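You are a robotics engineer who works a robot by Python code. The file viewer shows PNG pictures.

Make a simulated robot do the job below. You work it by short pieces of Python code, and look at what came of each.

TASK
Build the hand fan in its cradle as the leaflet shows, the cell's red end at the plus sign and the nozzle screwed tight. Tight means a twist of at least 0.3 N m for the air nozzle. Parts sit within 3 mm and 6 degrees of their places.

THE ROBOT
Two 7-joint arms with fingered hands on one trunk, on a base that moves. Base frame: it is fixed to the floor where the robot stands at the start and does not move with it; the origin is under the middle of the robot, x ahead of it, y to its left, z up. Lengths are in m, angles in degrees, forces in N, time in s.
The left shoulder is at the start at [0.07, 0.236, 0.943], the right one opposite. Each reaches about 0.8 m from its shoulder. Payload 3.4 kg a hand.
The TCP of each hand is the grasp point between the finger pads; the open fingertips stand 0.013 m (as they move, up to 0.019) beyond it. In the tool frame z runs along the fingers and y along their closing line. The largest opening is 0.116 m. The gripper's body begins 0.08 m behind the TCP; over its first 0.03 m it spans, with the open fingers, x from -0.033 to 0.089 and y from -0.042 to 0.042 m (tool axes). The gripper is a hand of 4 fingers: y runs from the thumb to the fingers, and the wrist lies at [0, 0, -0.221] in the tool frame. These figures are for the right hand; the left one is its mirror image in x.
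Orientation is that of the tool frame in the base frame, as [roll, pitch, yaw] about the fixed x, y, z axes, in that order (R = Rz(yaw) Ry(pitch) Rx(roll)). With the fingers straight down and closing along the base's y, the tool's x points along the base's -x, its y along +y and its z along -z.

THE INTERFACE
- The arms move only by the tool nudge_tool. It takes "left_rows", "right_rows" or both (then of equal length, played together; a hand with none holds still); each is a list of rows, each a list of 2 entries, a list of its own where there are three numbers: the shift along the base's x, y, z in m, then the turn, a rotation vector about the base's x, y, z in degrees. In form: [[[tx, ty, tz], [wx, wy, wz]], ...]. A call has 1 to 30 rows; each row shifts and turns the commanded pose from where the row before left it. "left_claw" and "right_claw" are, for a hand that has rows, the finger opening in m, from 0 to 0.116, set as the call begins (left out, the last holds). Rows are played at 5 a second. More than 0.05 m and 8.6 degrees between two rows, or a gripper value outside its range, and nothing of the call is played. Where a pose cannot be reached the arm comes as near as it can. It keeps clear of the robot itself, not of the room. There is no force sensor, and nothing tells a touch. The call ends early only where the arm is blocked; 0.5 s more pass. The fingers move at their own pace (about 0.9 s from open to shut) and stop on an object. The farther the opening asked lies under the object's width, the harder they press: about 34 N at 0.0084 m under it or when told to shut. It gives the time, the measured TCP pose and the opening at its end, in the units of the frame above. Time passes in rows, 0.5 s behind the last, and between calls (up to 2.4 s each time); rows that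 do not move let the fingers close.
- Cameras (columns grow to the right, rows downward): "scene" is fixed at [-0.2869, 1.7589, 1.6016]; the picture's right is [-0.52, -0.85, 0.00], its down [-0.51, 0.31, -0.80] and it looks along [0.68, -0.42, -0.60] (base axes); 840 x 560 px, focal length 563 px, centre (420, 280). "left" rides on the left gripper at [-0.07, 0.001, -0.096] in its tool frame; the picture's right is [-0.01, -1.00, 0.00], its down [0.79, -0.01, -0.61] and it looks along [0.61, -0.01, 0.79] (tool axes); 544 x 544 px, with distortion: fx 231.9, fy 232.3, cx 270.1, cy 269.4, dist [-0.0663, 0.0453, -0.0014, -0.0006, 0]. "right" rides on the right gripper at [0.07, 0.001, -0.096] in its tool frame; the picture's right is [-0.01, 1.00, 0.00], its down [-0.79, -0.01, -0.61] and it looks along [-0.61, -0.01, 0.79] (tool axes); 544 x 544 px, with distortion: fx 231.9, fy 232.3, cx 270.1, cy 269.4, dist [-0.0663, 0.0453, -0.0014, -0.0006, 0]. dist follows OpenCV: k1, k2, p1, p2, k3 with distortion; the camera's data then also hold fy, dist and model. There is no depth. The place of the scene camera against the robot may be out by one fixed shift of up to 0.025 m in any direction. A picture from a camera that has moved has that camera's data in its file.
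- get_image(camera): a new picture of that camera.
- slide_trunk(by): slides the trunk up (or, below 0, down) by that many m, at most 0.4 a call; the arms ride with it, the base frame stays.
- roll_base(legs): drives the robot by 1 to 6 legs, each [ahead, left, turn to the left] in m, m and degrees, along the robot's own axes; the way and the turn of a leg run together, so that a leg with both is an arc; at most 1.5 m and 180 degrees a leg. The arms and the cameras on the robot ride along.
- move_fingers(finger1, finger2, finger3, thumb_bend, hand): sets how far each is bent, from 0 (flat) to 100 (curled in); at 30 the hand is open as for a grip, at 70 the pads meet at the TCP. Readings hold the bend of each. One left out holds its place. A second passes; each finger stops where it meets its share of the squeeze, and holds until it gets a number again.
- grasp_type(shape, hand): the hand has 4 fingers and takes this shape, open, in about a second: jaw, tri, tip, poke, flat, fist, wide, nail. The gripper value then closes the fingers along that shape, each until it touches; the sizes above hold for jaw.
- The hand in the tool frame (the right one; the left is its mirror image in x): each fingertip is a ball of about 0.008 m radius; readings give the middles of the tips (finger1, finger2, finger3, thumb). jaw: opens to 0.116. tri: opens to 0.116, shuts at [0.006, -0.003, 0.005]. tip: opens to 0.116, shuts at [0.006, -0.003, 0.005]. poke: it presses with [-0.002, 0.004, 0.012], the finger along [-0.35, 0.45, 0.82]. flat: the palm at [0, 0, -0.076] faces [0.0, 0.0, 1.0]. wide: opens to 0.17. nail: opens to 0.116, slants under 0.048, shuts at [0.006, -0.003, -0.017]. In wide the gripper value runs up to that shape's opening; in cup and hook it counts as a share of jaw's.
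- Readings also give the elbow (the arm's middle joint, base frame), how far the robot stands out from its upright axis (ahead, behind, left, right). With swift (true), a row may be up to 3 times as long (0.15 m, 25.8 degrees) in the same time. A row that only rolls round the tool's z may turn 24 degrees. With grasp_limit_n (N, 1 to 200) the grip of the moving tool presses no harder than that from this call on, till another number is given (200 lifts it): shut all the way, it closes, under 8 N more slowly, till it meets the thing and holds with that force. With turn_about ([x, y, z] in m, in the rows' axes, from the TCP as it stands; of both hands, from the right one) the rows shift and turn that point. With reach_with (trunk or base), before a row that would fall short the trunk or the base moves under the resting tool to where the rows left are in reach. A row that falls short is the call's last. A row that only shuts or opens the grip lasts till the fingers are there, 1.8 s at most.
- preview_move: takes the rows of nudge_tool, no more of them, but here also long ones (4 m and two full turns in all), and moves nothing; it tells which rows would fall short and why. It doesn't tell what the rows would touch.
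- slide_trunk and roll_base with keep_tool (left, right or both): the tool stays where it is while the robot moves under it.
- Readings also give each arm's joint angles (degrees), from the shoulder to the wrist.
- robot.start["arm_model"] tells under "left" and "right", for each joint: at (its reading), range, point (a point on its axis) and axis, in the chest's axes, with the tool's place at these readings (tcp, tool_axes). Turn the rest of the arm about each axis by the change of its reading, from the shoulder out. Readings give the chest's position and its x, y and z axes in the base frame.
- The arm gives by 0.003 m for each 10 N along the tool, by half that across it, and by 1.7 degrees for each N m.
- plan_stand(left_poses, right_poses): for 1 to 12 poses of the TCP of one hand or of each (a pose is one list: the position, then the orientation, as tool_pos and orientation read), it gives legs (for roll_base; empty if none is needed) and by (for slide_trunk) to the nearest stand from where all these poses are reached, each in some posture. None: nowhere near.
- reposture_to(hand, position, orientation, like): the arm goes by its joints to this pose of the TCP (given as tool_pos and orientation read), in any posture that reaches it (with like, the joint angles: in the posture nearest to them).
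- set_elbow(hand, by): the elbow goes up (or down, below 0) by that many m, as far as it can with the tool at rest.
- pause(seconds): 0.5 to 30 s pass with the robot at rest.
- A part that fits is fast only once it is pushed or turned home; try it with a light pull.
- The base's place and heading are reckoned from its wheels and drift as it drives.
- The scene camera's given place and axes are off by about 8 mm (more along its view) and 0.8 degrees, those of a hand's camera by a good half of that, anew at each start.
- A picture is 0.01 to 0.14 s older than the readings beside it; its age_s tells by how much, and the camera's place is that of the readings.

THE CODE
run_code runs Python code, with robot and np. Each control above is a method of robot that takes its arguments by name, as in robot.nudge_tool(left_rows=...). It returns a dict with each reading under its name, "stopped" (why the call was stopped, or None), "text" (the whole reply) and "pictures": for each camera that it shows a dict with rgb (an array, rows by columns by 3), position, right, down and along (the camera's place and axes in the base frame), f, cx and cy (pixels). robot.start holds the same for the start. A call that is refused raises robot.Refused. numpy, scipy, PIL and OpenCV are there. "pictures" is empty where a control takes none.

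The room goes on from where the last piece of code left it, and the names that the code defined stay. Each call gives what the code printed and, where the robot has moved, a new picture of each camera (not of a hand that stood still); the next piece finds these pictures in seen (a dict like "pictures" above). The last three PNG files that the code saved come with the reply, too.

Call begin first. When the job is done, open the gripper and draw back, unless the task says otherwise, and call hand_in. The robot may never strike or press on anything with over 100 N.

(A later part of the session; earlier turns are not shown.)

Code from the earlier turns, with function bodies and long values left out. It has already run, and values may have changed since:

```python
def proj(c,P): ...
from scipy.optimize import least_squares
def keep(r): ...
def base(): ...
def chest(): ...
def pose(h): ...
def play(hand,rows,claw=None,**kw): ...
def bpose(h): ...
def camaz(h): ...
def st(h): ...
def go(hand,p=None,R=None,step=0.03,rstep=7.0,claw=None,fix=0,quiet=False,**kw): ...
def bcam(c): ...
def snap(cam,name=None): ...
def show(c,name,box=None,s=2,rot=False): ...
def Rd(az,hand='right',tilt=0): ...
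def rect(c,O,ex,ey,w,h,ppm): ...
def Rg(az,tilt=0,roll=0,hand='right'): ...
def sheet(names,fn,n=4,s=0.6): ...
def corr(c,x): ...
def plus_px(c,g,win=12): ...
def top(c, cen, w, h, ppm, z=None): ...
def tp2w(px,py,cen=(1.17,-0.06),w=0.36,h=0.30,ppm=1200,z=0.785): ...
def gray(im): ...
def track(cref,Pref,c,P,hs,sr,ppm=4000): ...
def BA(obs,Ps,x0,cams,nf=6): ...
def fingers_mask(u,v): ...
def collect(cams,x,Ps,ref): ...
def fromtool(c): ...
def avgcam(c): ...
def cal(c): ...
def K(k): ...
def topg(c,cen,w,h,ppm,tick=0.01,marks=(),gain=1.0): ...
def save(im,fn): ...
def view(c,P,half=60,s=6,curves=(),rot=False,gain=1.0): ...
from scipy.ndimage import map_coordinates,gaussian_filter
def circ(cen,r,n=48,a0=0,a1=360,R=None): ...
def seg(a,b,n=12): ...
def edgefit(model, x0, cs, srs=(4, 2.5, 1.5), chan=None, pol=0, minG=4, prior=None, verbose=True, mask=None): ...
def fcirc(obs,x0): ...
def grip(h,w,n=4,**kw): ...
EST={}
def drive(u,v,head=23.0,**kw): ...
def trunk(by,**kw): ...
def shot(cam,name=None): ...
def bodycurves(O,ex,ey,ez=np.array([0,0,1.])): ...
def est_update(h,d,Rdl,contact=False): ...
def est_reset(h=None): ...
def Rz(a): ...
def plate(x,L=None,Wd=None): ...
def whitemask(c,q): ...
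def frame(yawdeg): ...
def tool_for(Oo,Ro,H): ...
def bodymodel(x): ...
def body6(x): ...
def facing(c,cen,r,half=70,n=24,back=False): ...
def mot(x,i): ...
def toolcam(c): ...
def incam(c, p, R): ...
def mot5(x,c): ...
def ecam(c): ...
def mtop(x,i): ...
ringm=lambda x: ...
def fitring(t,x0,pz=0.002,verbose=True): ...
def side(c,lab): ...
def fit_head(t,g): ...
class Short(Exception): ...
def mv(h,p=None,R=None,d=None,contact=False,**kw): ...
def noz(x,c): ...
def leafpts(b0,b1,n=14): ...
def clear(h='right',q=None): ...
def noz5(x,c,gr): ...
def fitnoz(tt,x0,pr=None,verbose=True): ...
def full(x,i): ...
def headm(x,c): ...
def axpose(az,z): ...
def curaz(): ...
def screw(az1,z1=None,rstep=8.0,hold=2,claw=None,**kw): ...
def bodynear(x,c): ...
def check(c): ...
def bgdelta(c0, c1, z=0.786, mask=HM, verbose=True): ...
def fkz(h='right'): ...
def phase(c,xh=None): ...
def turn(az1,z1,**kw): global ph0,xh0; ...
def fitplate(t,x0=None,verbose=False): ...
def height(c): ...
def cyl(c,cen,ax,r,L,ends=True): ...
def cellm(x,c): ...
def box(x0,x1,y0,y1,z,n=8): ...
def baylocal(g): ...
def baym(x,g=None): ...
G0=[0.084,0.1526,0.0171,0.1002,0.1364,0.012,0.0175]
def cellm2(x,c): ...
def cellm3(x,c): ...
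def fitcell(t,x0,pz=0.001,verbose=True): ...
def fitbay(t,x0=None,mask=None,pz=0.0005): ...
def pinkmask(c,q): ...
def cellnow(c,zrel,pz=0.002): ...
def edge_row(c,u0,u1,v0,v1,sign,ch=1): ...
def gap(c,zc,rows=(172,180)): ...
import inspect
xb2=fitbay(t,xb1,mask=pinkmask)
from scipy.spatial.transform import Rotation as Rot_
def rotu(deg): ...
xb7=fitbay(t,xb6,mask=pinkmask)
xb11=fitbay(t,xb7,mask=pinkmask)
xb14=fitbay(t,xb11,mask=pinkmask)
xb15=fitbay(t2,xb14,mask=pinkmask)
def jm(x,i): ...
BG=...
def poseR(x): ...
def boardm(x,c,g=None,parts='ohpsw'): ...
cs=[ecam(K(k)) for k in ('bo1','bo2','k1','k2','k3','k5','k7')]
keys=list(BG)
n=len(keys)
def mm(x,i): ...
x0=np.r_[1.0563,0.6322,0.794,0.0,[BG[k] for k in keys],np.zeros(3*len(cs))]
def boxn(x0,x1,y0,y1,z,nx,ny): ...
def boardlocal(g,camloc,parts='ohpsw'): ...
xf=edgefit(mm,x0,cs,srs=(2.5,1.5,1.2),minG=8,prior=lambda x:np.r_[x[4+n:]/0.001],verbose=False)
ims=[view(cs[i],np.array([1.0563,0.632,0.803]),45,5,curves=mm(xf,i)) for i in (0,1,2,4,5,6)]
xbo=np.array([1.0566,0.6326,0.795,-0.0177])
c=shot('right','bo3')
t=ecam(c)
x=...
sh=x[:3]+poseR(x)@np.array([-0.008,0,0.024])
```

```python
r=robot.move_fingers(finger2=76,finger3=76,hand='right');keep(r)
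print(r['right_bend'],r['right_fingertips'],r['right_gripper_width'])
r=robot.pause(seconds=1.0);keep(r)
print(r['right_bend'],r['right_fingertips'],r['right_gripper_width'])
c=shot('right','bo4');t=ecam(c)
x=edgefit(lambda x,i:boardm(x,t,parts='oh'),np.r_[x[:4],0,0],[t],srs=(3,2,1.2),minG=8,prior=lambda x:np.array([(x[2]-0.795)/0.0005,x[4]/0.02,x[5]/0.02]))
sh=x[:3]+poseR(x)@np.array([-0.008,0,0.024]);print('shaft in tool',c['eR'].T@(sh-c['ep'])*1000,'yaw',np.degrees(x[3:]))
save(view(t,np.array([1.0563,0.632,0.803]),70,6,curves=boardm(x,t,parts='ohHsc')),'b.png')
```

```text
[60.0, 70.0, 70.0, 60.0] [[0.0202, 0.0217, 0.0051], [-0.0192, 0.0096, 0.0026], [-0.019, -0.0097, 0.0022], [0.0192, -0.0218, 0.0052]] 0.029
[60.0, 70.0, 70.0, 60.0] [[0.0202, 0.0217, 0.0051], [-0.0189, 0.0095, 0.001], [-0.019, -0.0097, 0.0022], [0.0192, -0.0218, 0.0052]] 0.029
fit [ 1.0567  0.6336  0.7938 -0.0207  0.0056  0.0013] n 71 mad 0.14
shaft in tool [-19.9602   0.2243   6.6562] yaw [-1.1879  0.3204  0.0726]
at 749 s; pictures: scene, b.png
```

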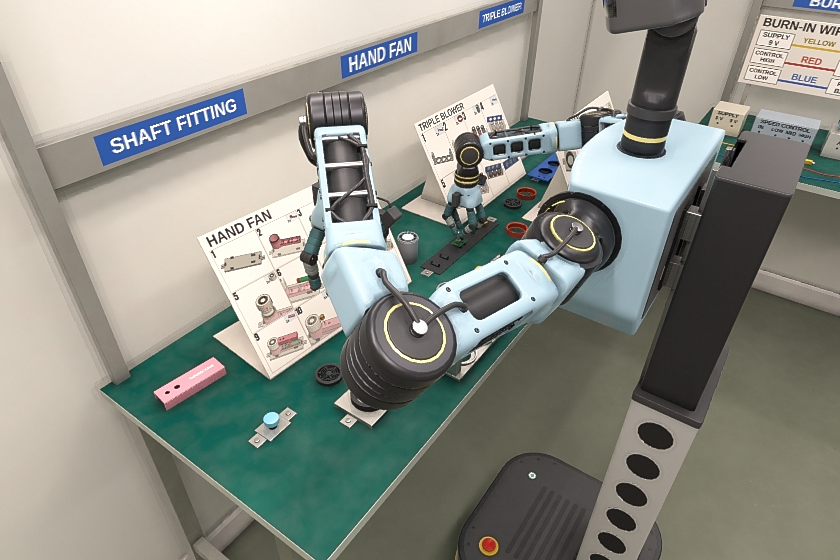

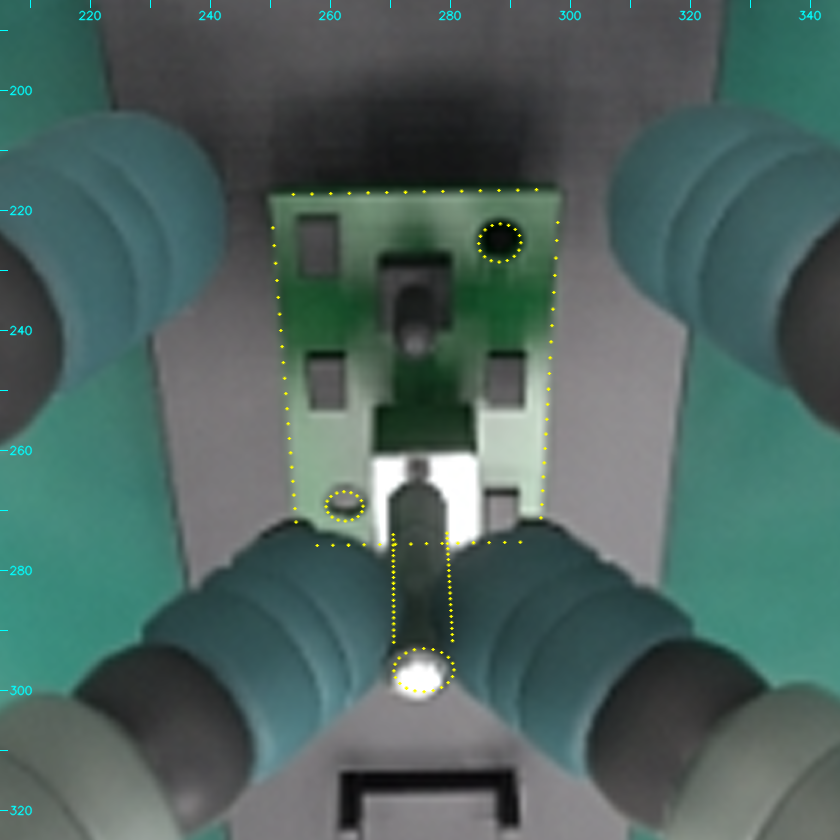

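```python
def boardnow(c,HB,pr=0.03,pz=0.0007,verbose=True):
    t=ecam(c);o=c['ep']+c['eR']@HB['p'];Rb_=c['eR']@HB['R']
    yaw=np.arctan2(Rb_[1,0],Rb_[0,0])+np.pi/2;w=Rot_.from_matrix(frame(np.degrees(yaw)).T@Rb_).as_rotvec()
    g=np.r_[o,yaw,w[:2]]
    def bm(x,i):
        cu=boardm(x,t,parts='ohHs');return cu[:3]+cu[4:]
    x=edgefit(bm,g,[t],srs=(3,2,1.2),minG=8,verbose=False,prior=lambda x:np.array([(x[2]-g[2])/pz,(x[4]-g[4])/pr,(x[5]-g[5])/pr]))
    H=dict(p=c['eR'].T@(x[:3]-c['ep']),R=c['eR'].T@poseR(x))
    if verbose: print(' board',(x[:3]*1000).round(1),np.degrees(x[3:]).round(1),'in hand',(H['p']*1000).round(1))
    return t,x,H
HB=dict(p=c['eR'].T@(x[:3]-c['ep']),R=c['eR'].T@poseR(x))
mv('right',d=[0,0,0.015],step=0.005,hold=3)
c=shot('right','bo5');print(c['tips'])
t,x,H=boardnow(c,HB)
save(view(t,x[:3]+[0,0,0.008],70,6,curves=boardm(x,t,parts='ohHs')),'b.png')
```

```text
right est [1056.5  621.8  839.8] az 269.0 inn [-0.5  1.1  1.5] [ 0.1 -0.  -0.3] w 0.0292 q [62, 53, -75, 91, 73, -82, -142]
[[ 0.0202  0.0217  0.0051]
 [-0.0189  0.0095  0.001 ]
 [-0.019  -0.0097  0.0022]
 [ 0.0192 -0.0218  0.0052]]
 board [1056.4  633.7  809.3] [-1.4 -1.6 -1.6] in hand [-11.9   0.3  30.5]
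at 751 s; pictures: scene, right, b.png
```

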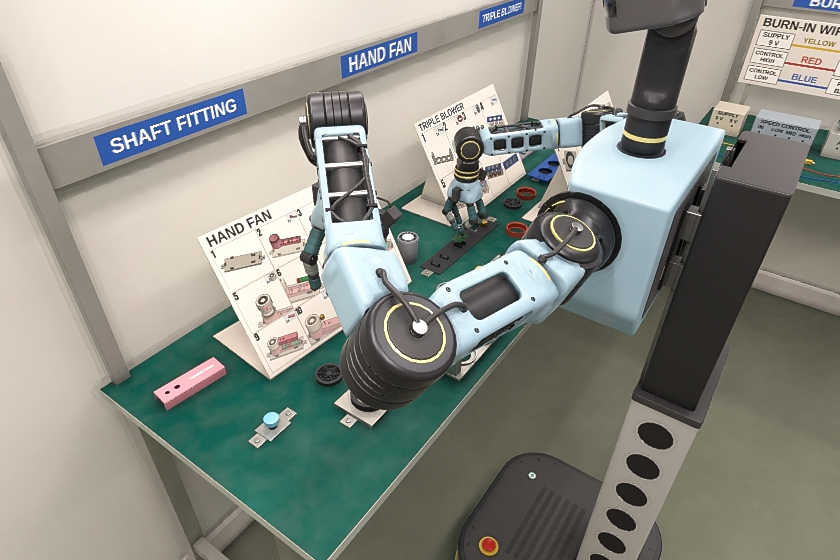

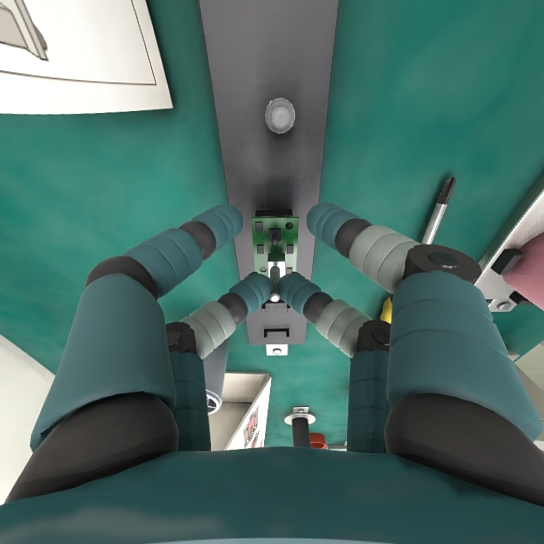

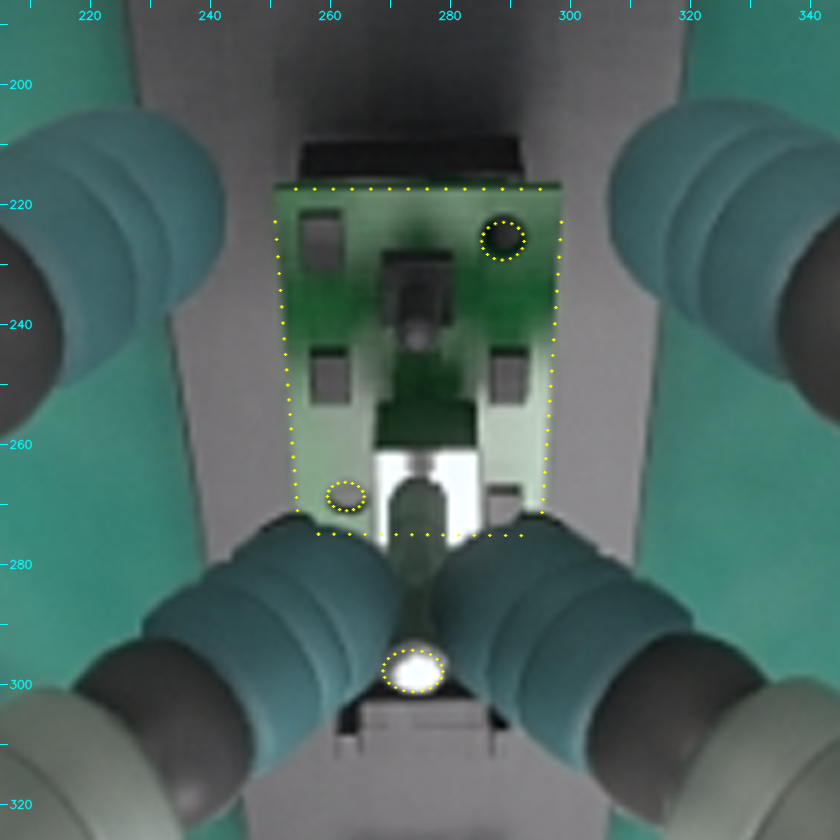

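```python
HB=H
mv('right',d=[0,-0.01,0.06],step=0.015)
mv('right',np.array([0.846,0.575,0.90]),Rd(269),step=0.02);clear()
mv('right',np.array([0.846,0.580,0.855]),Rd(269),step=0.012,hold=3);clear()
c=shot('right','bo6')
t,x,H=boardnow(c,HB)
xb=fitbay(t,xb15,mask=pinkmask)
save(view(t,np.array([0.846,0.58,0.80]),110,4,curves=boardm(x,t,parts='ohHs')+baym(xb)),'b.png')
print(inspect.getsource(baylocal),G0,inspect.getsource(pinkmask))
```

```text
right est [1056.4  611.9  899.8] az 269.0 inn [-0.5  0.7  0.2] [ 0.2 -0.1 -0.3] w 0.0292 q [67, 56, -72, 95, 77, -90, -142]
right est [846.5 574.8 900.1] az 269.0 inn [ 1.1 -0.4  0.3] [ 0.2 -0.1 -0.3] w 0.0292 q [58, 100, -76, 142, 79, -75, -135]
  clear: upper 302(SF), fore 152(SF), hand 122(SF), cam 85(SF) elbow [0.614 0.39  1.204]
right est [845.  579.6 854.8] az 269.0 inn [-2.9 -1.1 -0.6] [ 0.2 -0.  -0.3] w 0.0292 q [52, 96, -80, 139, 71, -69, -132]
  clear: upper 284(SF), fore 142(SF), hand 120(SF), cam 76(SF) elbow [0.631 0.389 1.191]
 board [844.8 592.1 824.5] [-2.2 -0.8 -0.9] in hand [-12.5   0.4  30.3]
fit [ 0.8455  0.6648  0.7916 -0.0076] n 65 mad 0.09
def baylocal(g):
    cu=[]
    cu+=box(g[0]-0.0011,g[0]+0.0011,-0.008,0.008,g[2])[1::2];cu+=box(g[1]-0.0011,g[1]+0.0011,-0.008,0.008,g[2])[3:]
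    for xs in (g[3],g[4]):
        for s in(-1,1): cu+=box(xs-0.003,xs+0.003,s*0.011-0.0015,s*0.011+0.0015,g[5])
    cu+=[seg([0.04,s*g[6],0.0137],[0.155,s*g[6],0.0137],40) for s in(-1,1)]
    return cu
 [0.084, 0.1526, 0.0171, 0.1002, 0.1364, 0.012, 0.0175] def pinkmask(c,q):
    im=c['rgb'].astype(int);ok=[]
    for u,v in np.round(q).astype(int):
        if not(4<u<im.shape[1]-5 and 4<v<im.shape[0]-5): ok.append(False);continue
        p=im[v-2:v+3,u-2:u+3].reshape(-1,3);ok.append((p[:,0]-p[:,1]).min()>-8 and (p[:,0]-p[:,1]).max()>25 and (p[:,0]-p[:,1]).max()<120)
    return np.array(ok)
at 756 s; pictures: scene, right, b.png
```

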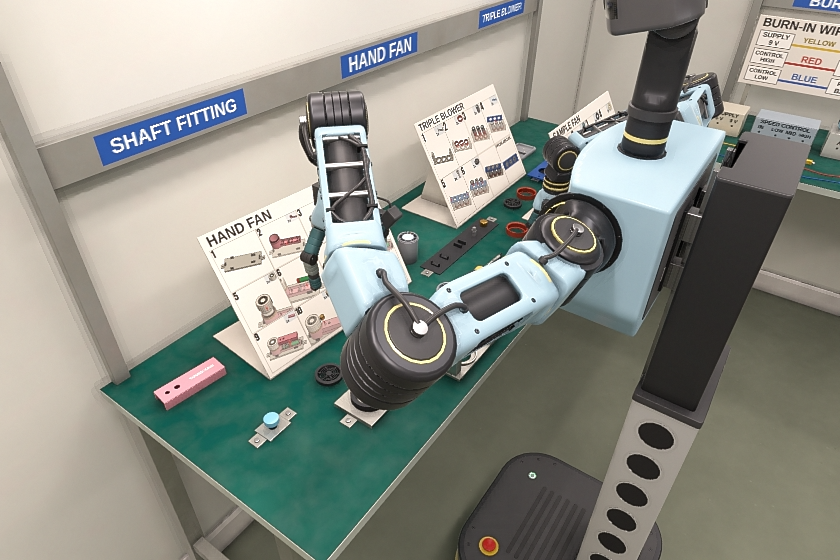

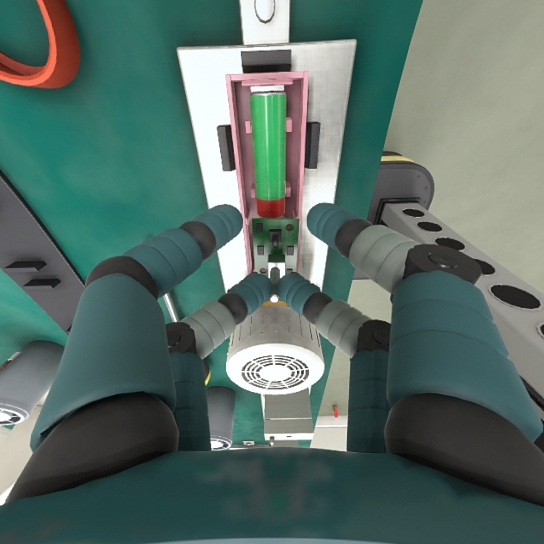

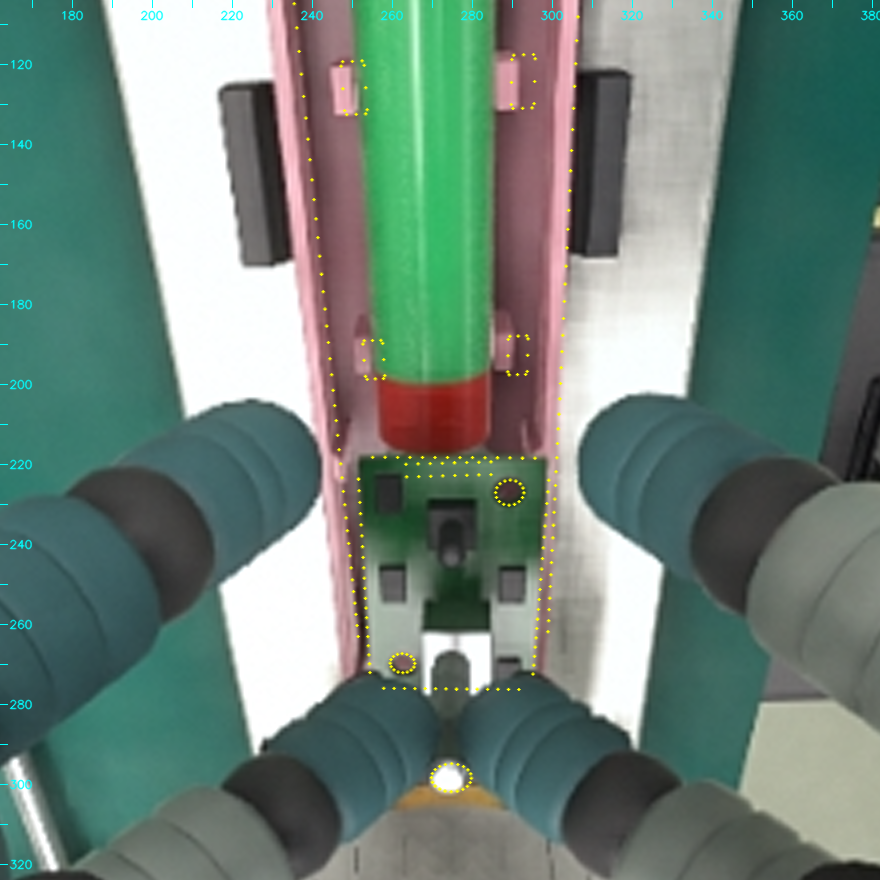

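```python
GB=dict(wi=.0175,wo=.0197,wz=.0137,tail=.158,s1=.1002,s2=.1364,sl=.003,so=.0125,sz=.012,pm=.1515,pz=.0171,xa=.0437,xb=.0745,py=.008,pr=.0028,pzz=.0068,qr=.004,qx=0.0,tip=.0105)
def bodylocal(g,parts='iotsm',x0=0.088):
    cu=[]
    if 'i' in parts: cu+=[seg([x0,s*g['wi'],g['wz']],[0.157,s*g['wi'],g['wz']],30) for s in(-1,1)]
    if 'o' in parts: cu+=[seg([x0,s*g['wo'],g['wz']],[0.157,s*g['wo'],g['wz']],30) for s in(-1,1)]
    if 't' in parts: cu+=[seg([g['tail'],-0.019,g['wz']],[g['tail'],0.019,g['wz']],20)]
    if 's' in parts:
        for xs in (g['s1'],g['s2']):
            for s in(-1,1):
                b=boxn(xs-g['sl'],xs+g['sl'],s*0.0098,s*g['so'],g['sz'],5,3);cu+=b[1:]
    if 'p' in parts:
        cu+=[circ([g['xa'],-g['py'],g['pzz']],g['pr'],14),circ([g['xb'],g['py'],g['pzz']],g['pr'],14)]
    if 'q' in parts:
        cu+=[circ([g['xa'],g['py'],g['pzz']],g['qr'],14),circ([g['xb'],-g['py'],g['pzz']],g['qr'],14)]
    if 'n' in parts:
        cu+=[circ([g['xa'],g['py'],g['tip']],0.0013,8),circ([g['xb'],-g['py'],g['tip']],0.0013,8)]
    return cu
def bodym(x,g=None,parts='iots',**kw):
    R=frame(np.degrees(x[3]));return [np.array(x[:3])+cu@R.T for cu in bodylocal(GB if g is None else g,parts,**kw)]
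names=['r10','r11','r14','r15','r8','r2'];xs0=[xb7,xb11,xb14,xb15,xb7,xb2]
cs=[ecam(K(k)) for k in names]
xs0=[fitbay(c_,x_,mask=pinkmask) for c_,x_ in zip(cs,xs0)]
ims=[view(cs[i],xs0[i][:3]+[0,-0.095,0.01],(130,130),2,curves=bodym(xs0[i],parts='iotspqn')) for i in range(6)]
save(np.vstack([np.hstack(ims[:3]),np.hstack(ims[3:])]),'b.png')
ims=[view(cs[i],xs0[i][:3]+[0,-0.06,0.007],(45,45),5,curves=bodym(xs0[i],parts='pqn')) for i in range(6)]
save(np.vstack([np.hstack(ims[:3]),np.hstack(ims[3:])]),'a.png')
```

```text
fit [ 0.8456  0.6644  0.7882 -0.0178] n 101 mad 0.17
fit [ 0.8459  0.6637  0.7887 -0.0142] n 112 mad 0.20
fit [ 0.8476  0.6638  0.788  -0.0202] n 111 mad 0.08
fit [ 0.8461  0.6644  0.7879 -0.0133] n 97 mad 0.07
fit [ 0.8456  0.6637  0.7881 -0.0171] n 74 mad 0.15
fit [ 0.8475  0.6657  0.7886 -0.0166] n 80 mad 0.21
at 756 s; pictures: b.png, a.png
```

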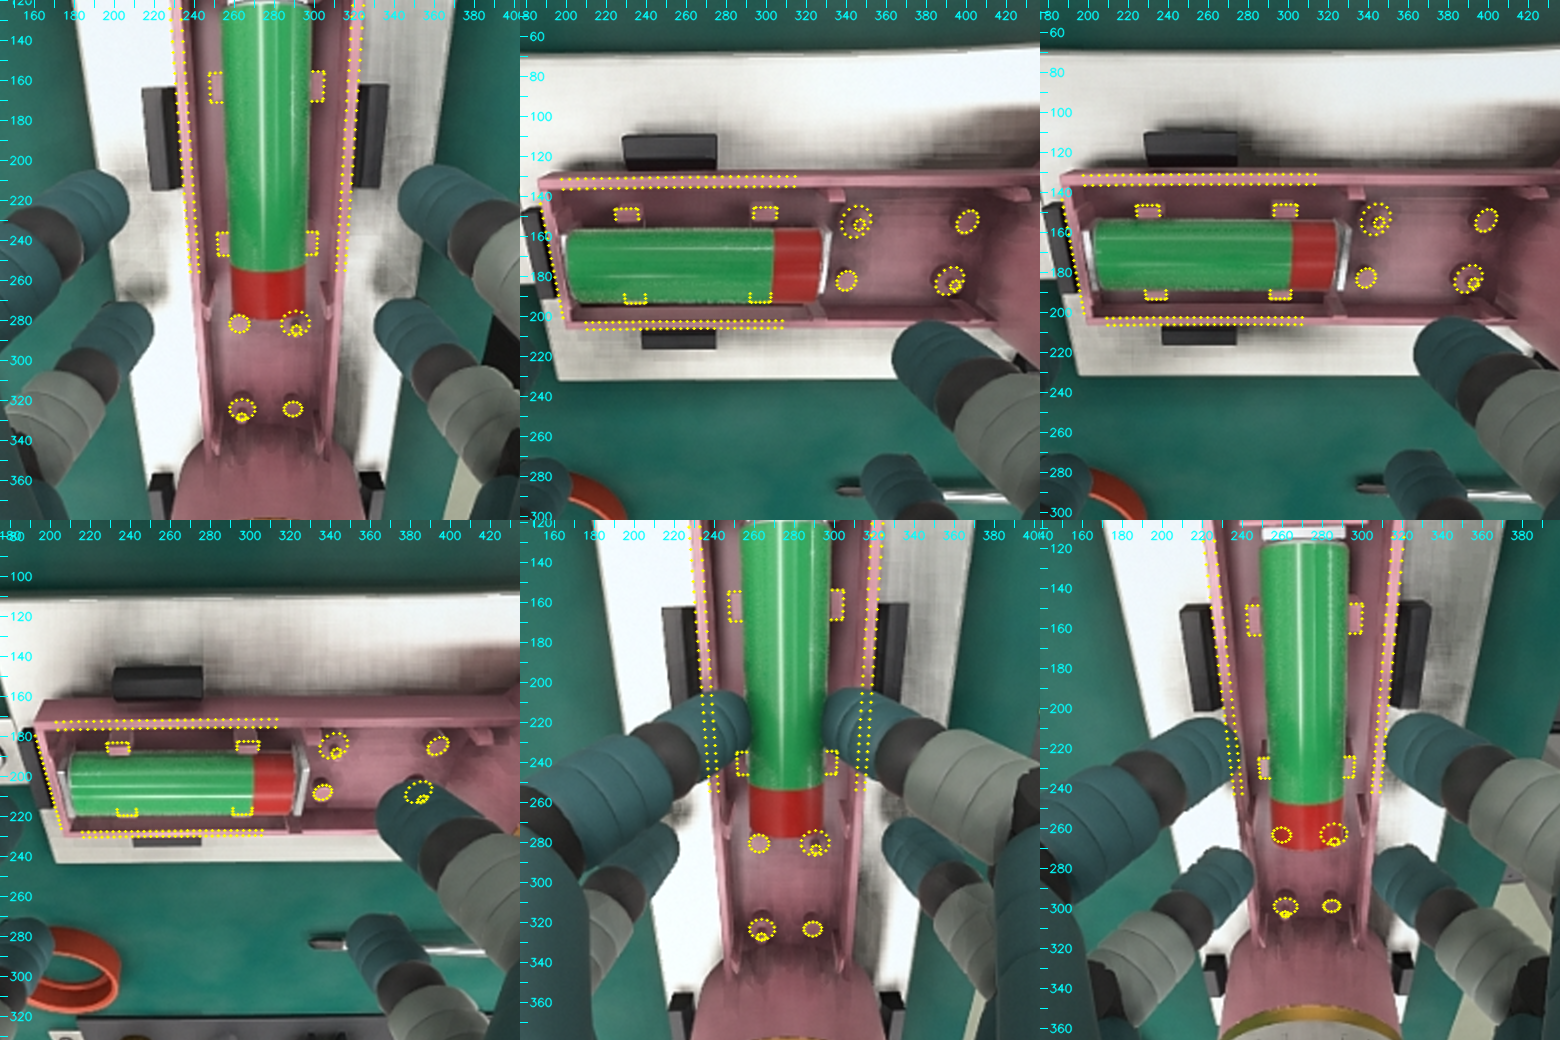

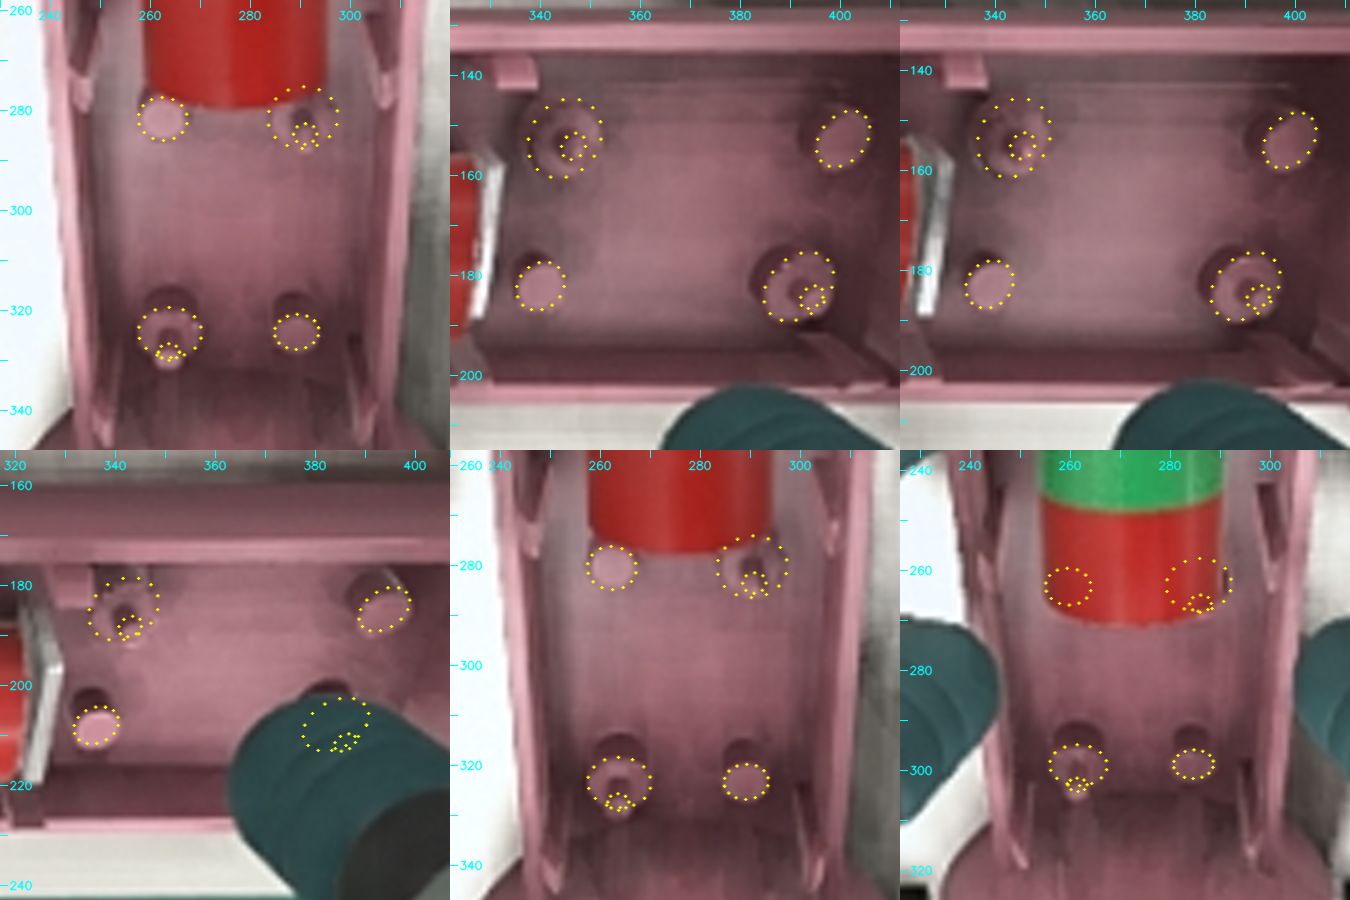

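```python
fk_=['wi','wo','tail','s1','s2','sl','so','sz','xa','xb','pr','pzz','qr'];n=len(fk_)
def bm2(x,i):
    g=dict(GB);g.update(zip(fk_,x[:n]));return bodym(x[n+4*i:n+4*i+4],g,'iotspq')
x0=np.r_[[GB[k] for k in fk_],np.concatenate(xs0)]
xf=edgefit(bm2,x0,cs,srs=(2,1.5,1.2),chan=[0,1,0],minG=5,mask=lambda c,q:pinkmask2(c,q) if 0 else pinkmask(c,q),prior=lambda x:np.r_[(x[n:]-x0[n:])/np.tile([0.002,0.001,0.001,0.02],len(cs)),(x[:n]-x0[:n])/0.002],verbose=False)
print({k:round(float(v)*1000,2) for k,v in zip(fk_,xf[:n])});print(xf[n:].reshape(-1,4))
GB.update(zip(fk_,map(float,xf[:n])));GB['tip']=0.012
def fitbody(t,x0,parts='iots',srs=(2.5,1.5,1.2),pz=0.0007,verbose=True,**kw):
    return edgefit(lambda x,i:bodym(x,parts=parts,**kw),x0,[t],srs=srs,chan=[0,1,0],minG=8,mask=pinkmask,prior=lambda x:np.array([(x[2]-x0[2])/pz,(x[3]-x0[3])/0.01]),verbose=verbose)
c=K('bo6');t=ecam(c)
xb=fitbody(t,np.array([0.8485,0.6645,0.7885,-0.018]))
save(view(t,np.array([0.846,0.56,0.80]),120,4,curves=bodym(xb,parts='iotspq')),'b.png')
```

```text
{'wi': 17.52, 'wo': 19.77, 'tail': 158.02, 's1': 100.48, 's2': 136.31, 'sl': 2.81, 'so': 12.15, 'sz': 13.44, 'xa': 44.02, 'xb': 74.85, 'pr': 2.72, 'pzz': 7.97, 'qr': 3.78}
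[[ 0.8456  0.6642  0.7879 -0.018 ]
 [ 0.8459  0.6637  0.7886 -0.0148]
 [ 0.8477  0.6639  0.7879 -0.0208]
 [ 0.846   0.6646  0.7879 -0.0131]
 [ 0.8456  0.6636  0.7876 -0.0174]
 [ 0.8477  0.6653  0.7884 -0.0183]]
fit [ 0.8476  0.6651  0.7885 -0.0091] n 174 mad 0.07
at 756 s; pictures: b.png
```

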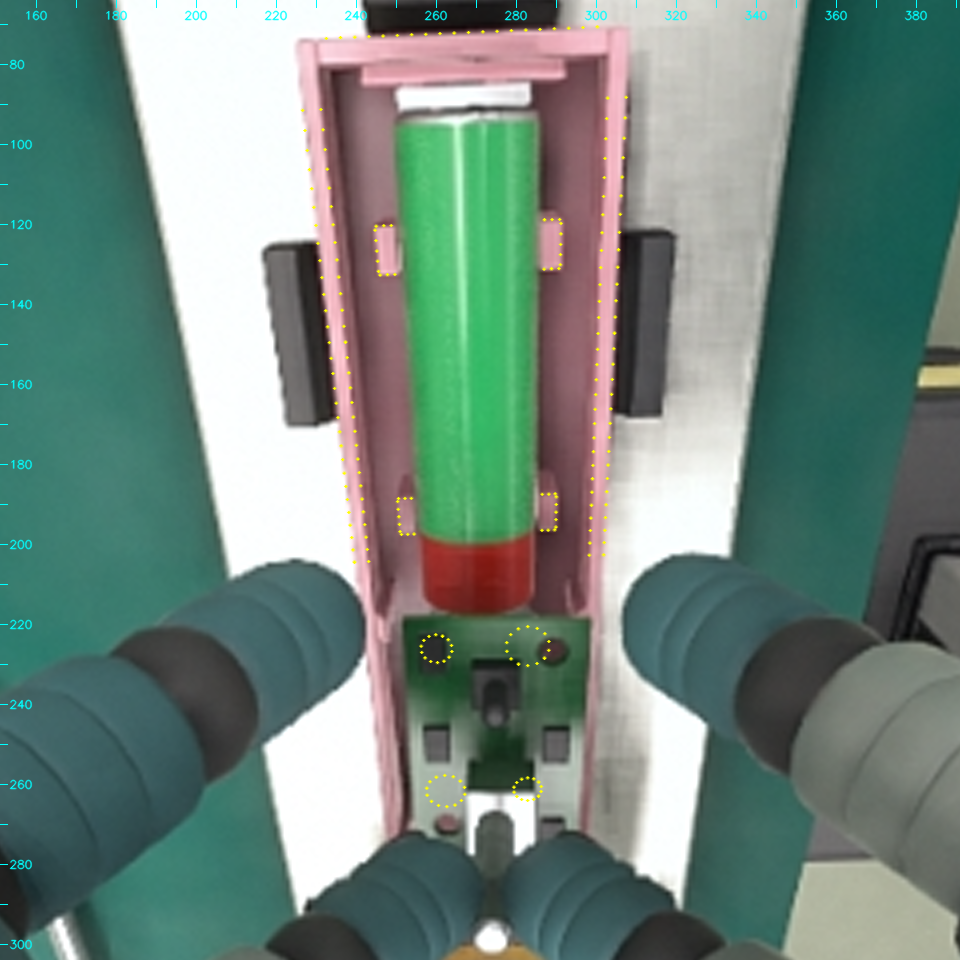

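```python
def rel(xo,xb):
    R=frame(np.degrees(xb[3]));return R.T@(xo[:3]-xb[:3]),np.degrees(xo[3]-xb[3])
def corr(xo,xb,tgt,dyaw=True,**kw):
    # move the held part (pose xo) to tgt in the body frame
    R=frame(np.degrees(xb[3]));O=xb[:3]+R@np.array(tgt);dR=Rz(np.degrees(xb[3]-xo[3]) if dyaw else 0)
    e=EST['right'];p=O+dR@(e['p']-xo[:3]);return mv('right',p,dR@e['R'],**kw)
t,x,H=boardnow(c,HB)
corr(x,xb,[0.0594,0,0.032],step=0.008)
x2_=np.r_[xb[:3]+frame(np.degrees(xb[3]))@np.array([0.0594,0,0.032]),xb[3]]
corr(x2_,xb,[0.0594,0,0.0196],step=0.006,hold=3)
c=shot('right','bo7');HB=H
t,x,H=boardnow(c,HB);xb=fitbody(t,xb);print(rel(x,xb))
save(view(t,np.array([0.846,0.58,0.80]),(80,120),4,curves=boardm(x,t,parts='ohHs')+bodym(xb,parts='iotsn')),'b.png')
```

```text
Traceback (most recent call last):
  File "code121", line 2, in boardnow
    t=ecam(c);o=c['ep']+c['eR']@HB['p'];Rb_=c['eR']@HB['R']
  File "code42", line 2, in ecam
    def ecam(c): return incam(c,c['ep'],c['eR'])
                        ~~~~~^^^^^^^^^^^^^^^^^^^
  File "code40", line 7, in incam
    t=toolcam(c);t['position']=p+R@t['position']
  File "code40", line 5, in toolcam
    return corr(c,XC['right'])
TypeError: corr() missing 1 required positional argument: 'tgt'
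at 756 s; pictures: none, as the robot has not moved
```

```python
import linecache
place_to=corr
exec(''.join(linecache.getlines('code18')[5:11]))
t,x,H=boardnow(c,HB)
place_to(x,xb,[0.0594,0,0.032],step=0.008)
x2_=np.r_[xb[:3]+frame(np.degrees(xb[3]))@np.array([0.0594,0,0.032]),xb[3]]
place_to(x2_,xb,[0.0594,0,0.0196],step=0.006,hold=3)
c=shot('right','bo7');HB=H
t,x,H=boardnow(c,HB);xb=fitbody(t,xb);print(rel(x,xb))
save(view(t,np.array([0.846,0.58,0.80]),(80,120),4,curves=boardm(x,t,parts='ohHs')+bodym(xb,parts='iotsn')),'b.png')
```

```text
board [844.8 592.1 824.5] [-2.2 -0.8 -0.9] in hand [-12.5   0.4  30.3]
right est [847.6 593.  850.8] az 270.5 inn [-0.1 -0.6 -0.2] [ 0.  -0.1 -0.3] w 0.0292 q [52, 92, -80, 139, 69, -71, -130]
right est [847.8 593.2 838.5] az 270.5 inn [0.8 0.7 0.4] [ 0.  -0.1 -0.2] w 0.0292 q [51, 91, -81, 138, 67, -70, -129]
 board [847.7 605.7 808.1] [-1.6  0.4 -1.7] in hand [-12.5  -0.   30.4]
fit [ 0.8485  0.6637  0.7877 -0.0111] n 90 mad 0.17
(array([ 0.058 , -0.0001,  0.0204]), np.float64(-0.9348876877357871))
at 758 s; pictures: scene, right, b.png
```

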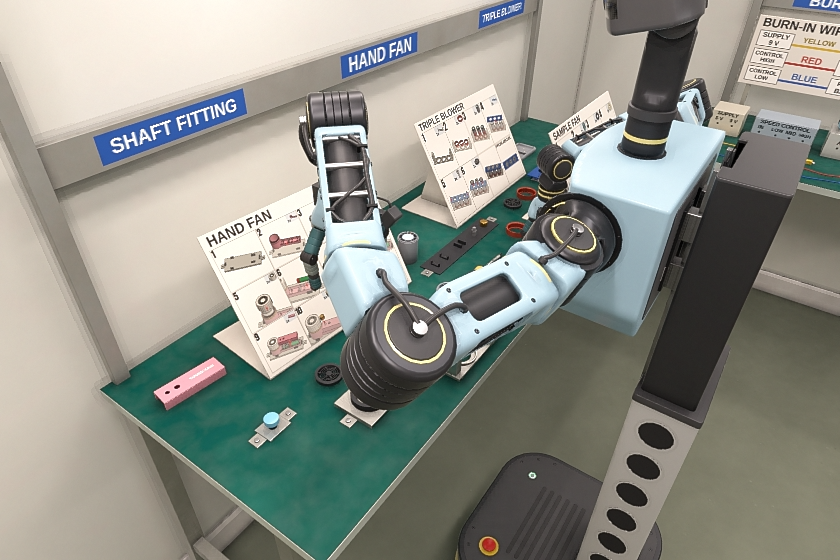

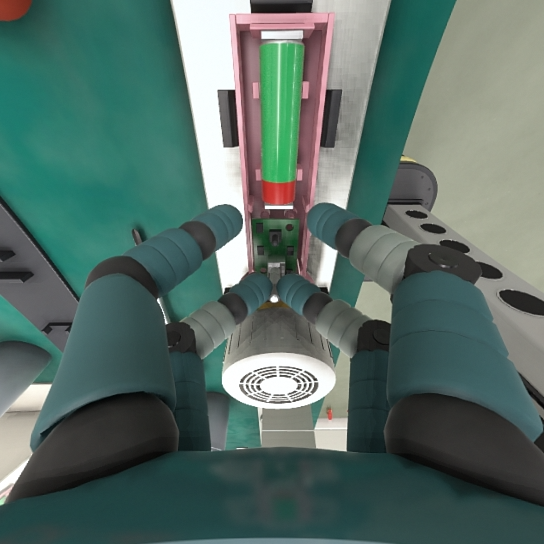

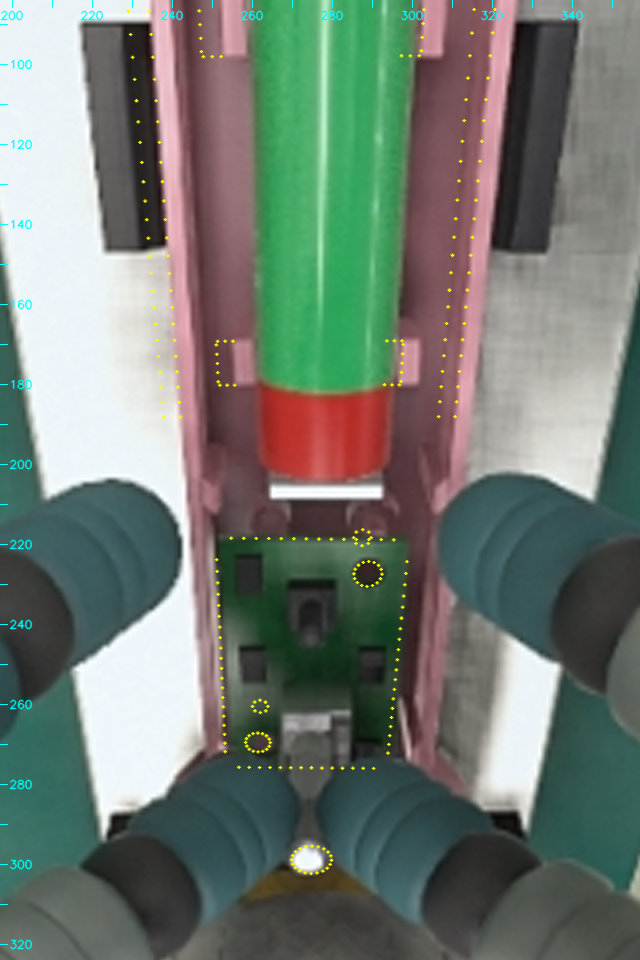

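```python
def escore(t,curves,cap=25):
    im=gaussian_filter(t['rgb'][...,1].astype(float),0.6);s=0
    for cu in curves:
        q=proj(t,cu);tg=np.gradient(q,axis=0);tg/=np.linalg.norm(tg,axis=1)[:,None]+1e-9;n_=np.c_[tg[:,1],-tg[:,0]]
        a=map_coordinates(im,(q+0.6*n_).T[::-1],order=1,mode='nearest');b=map_coordinates(im,(q-0.6*n_).T[::-1],order=1,mode='nearest')
        s+=np.minimum(np.abs(a-b),cap).sum()
    return s
def findbody(t,x0,parts='iots',rng=0.003,**kw):
    best=[]
    for du in np.arange(-rng,rng+1e-6,0.0005):
        for dv in (-0.0012,0,0.0012):
            x=x0+[du,dv,0,0];best.append((escore(t,bodym(x,parts=parts,**kw)),du,dv))
    best.sort(reverse=True);out=[]
    for s,du,dv in best[:4]:
        x=fitbody(t,x0+[du,dv,0,0],parts,srs=(2,1.5,1.2),verbose=False,**kw);out.append((escore(t,bodym(x,parts=parts,**kw)),tuple(x)))
    out.sort(reverse=True);x=np.array(out[0][1]);print(' body',(x[:3]*1000).round(1),'%.2f'%np.degrees(x[3]),'scores',[int(o[0]) for o in out]);return x
xb=findbody(t,np.array([0.8470,0.6642,0.788,-0.014]));print(rel(x,xb))
save(view(t,np.array([0.846,0.58,0.80]),(80,120),4,curves=boardm(x,t,parts='ohHs')+bodym(xb,parts='iotspqn')),'b.png')
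save(view(t,(276,240),45,10),'a.png')
```

```text
body [846.3 663.7 787.5] -0.69 scores [4285, 4285, 4285, 3233]
(array([0.058 , 0.0021, 0.0206]), np.float64(-0.8809743398131465))
at 758 s; pictures: b.png, a.png
```

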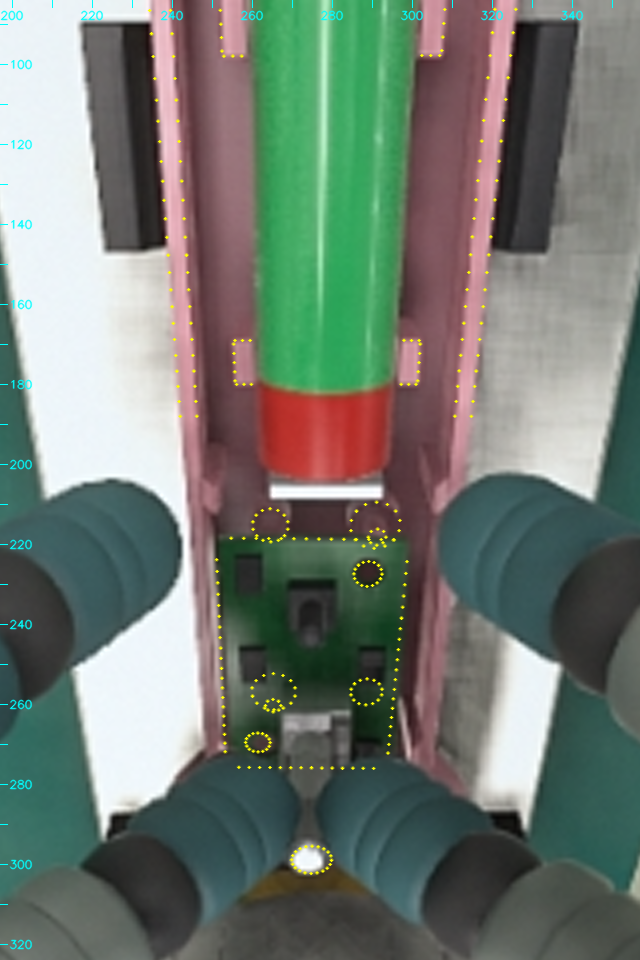

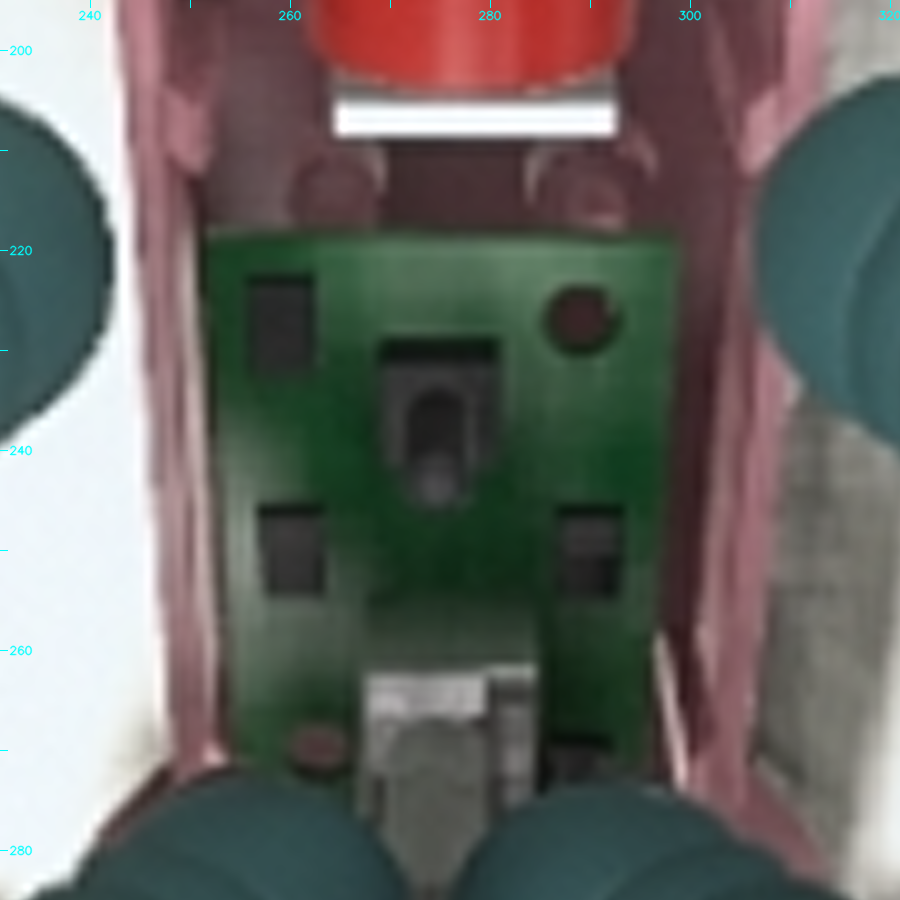

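```python
HB=H
xx=x.copy();xx[3]-=np.radians(0.3)
place_to(xx,xb,[0.0594,0,0.0206],step=0.002)
mv('right',d=[0,0,-0.0048],step=0.003,hold=2,contact=True)
c=shot('right','bo8')
t,x,H=boardnow(c,HB);xb=findbody(t,xb);print(rel(x,xb))
save(view(t,np.array([0.846,0.58,0.80]),(80,120),4,curves=boardm(x,t,parts='ohHs')+bodym(xb,parts='iotspqn')),'b.png')
save(view(t,(276,240),45,10),'a.png')
```

```text
right est [845.6 591.8 838.5] az 271.6 inn [-1.7  0.1  0.3] [-0.   0.1 -0.3] w 0.0292 q [50, 92, -81, 138, 67, -69, -131]
right est [845.6 591.8 833.7] az 271.6 inn [-0.1 -0.7 -0.2] [-0.   0.2 -0.1] w 0.0292 q [50, 91, -82, 138, 66, -69, -131]
 board [844.6 604.9 803.3] [-0.7 -1.4 -2.4] in hand [-13.1   0.6  30.5]
 body [847.4 663.8 787.4] -0.77 scores [4317, 4316, 3462, 3311]
(array([ 0.0589, -0.0019,  0.0159]), np.float64(0.03189562066182982))
at 760 s; pictures: scene, right, b.png, a.png
```

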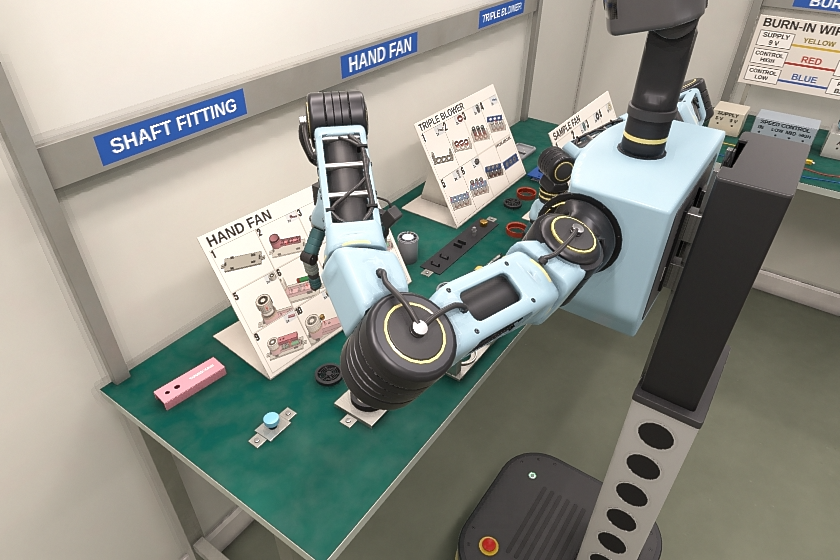

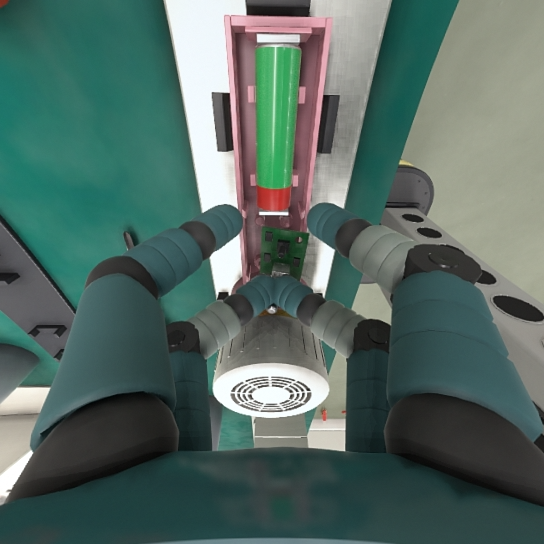

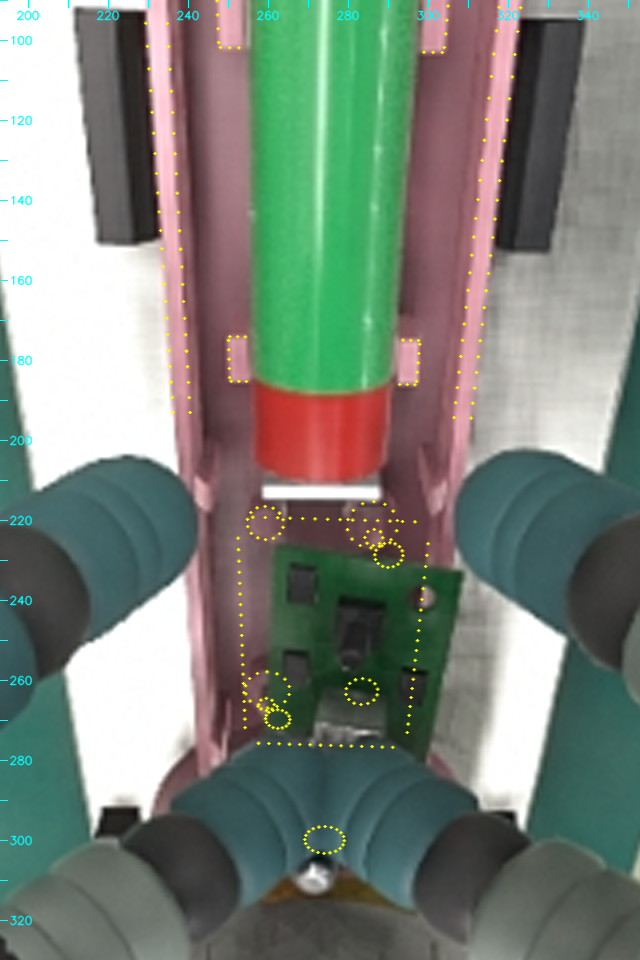

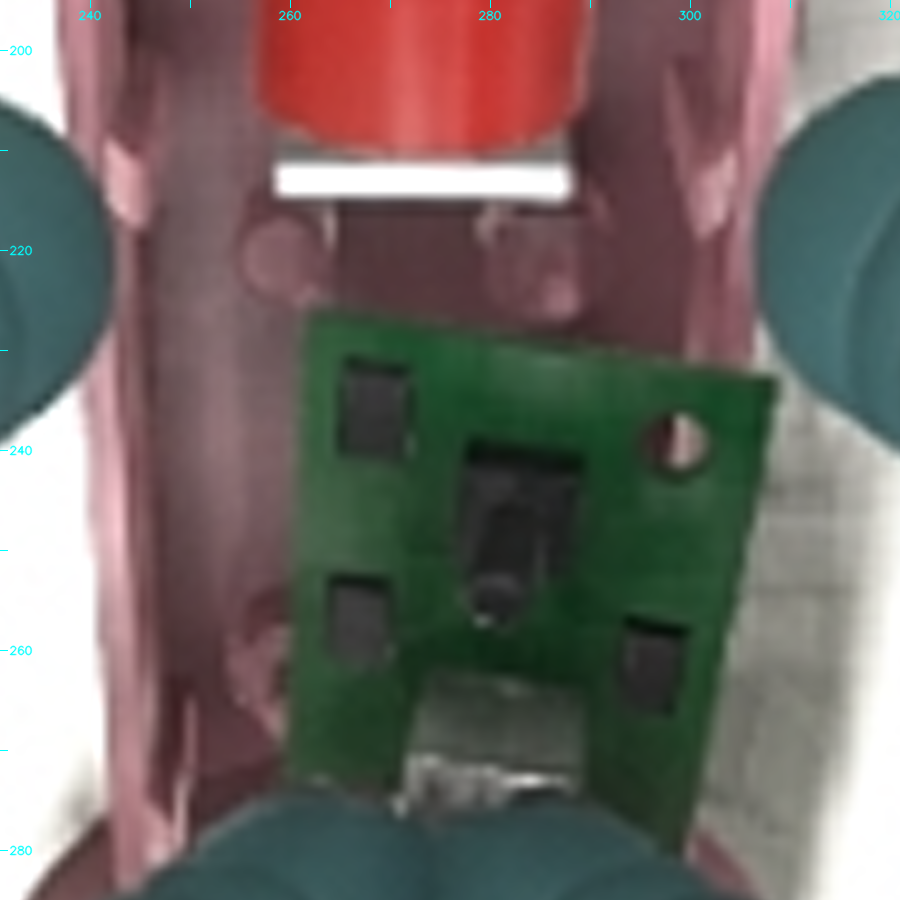

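```python
print(c['tips'])
L=np.array([[.021,.0134,0],[.021,-.0134,0],[-.021,.0134,0],[.0156,-.008,0],[-.008,0,.0331],[.0114,0,.0105]])
Q=np.array([[261.6,225.8],[308.7,233],[259.5,272.3],[298.5,239.3],[272,309],[280.3,255]])
def pnp(t,L,Q,x0):
    s=least_squares(lambda x:(proj(t,x[:3]+L@poseR(x).T)-Q).ravel(),x0,x_scale=1e-3);print(' pnp res',s.fun.round(1));return s.x
xp=pnp(t,L,Q,np.r_[x[:4],0,0]);print(rel(xp,xb),np.degrees(xp[4:]))
Rb=frame(np.degrees(xb[3]))
Cn=np.array([[.021,.0134,-.0016],[.021,-.0134,-.0016],[-.021,.0134,-.0016],[-.021,-.0134,-.0016],[-.008,0,.0331]])
print(((xp[:3]+Cn@poseR(xp).T-xb[:3])@Rb*1000).round(1))
print(((c['ep']+c['tips']@c['eR'].T-xb[:3])@Rb*1000).round(1))
save(view(t,(276,270),70,6,curves=boardm(xp,t,parts='ohHsc')),'a.png')
```

```text
[[ 0.0202  0.0217  0.0051]
 [-0.0197  0.0039 -0.0011]
 [-0.0183 -0.0057  0.0009]
 [ 0.0192 -0.0218  0.0052]]
 pnp res [-0.7 -0.1  0.7  0.4  0.1  0.2 -0.4 -0.3 -0.1 -0.5  0.5  0.3]
(array([ 0.0562, -0.0059,  0.0169]), np.float64(-3.259849126509626)) [ -8.6125 -13.6578]
[[ 78.    6.3  18.3]
 [ 76.  -20.1  22.3]
 [ 37.2   7.9   8.4]
 [ 35.2 -18.6  12.4]
 [ 41.   -0.2  46.8]]
[[ 93.1 -21.7  41.2]
 [ 52.5  -5.5  47.4]
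 [ 53.5   4.1  45.4]
 [ 90.3  21.7  41.1]]
at 760 s; pictures: a.png
```

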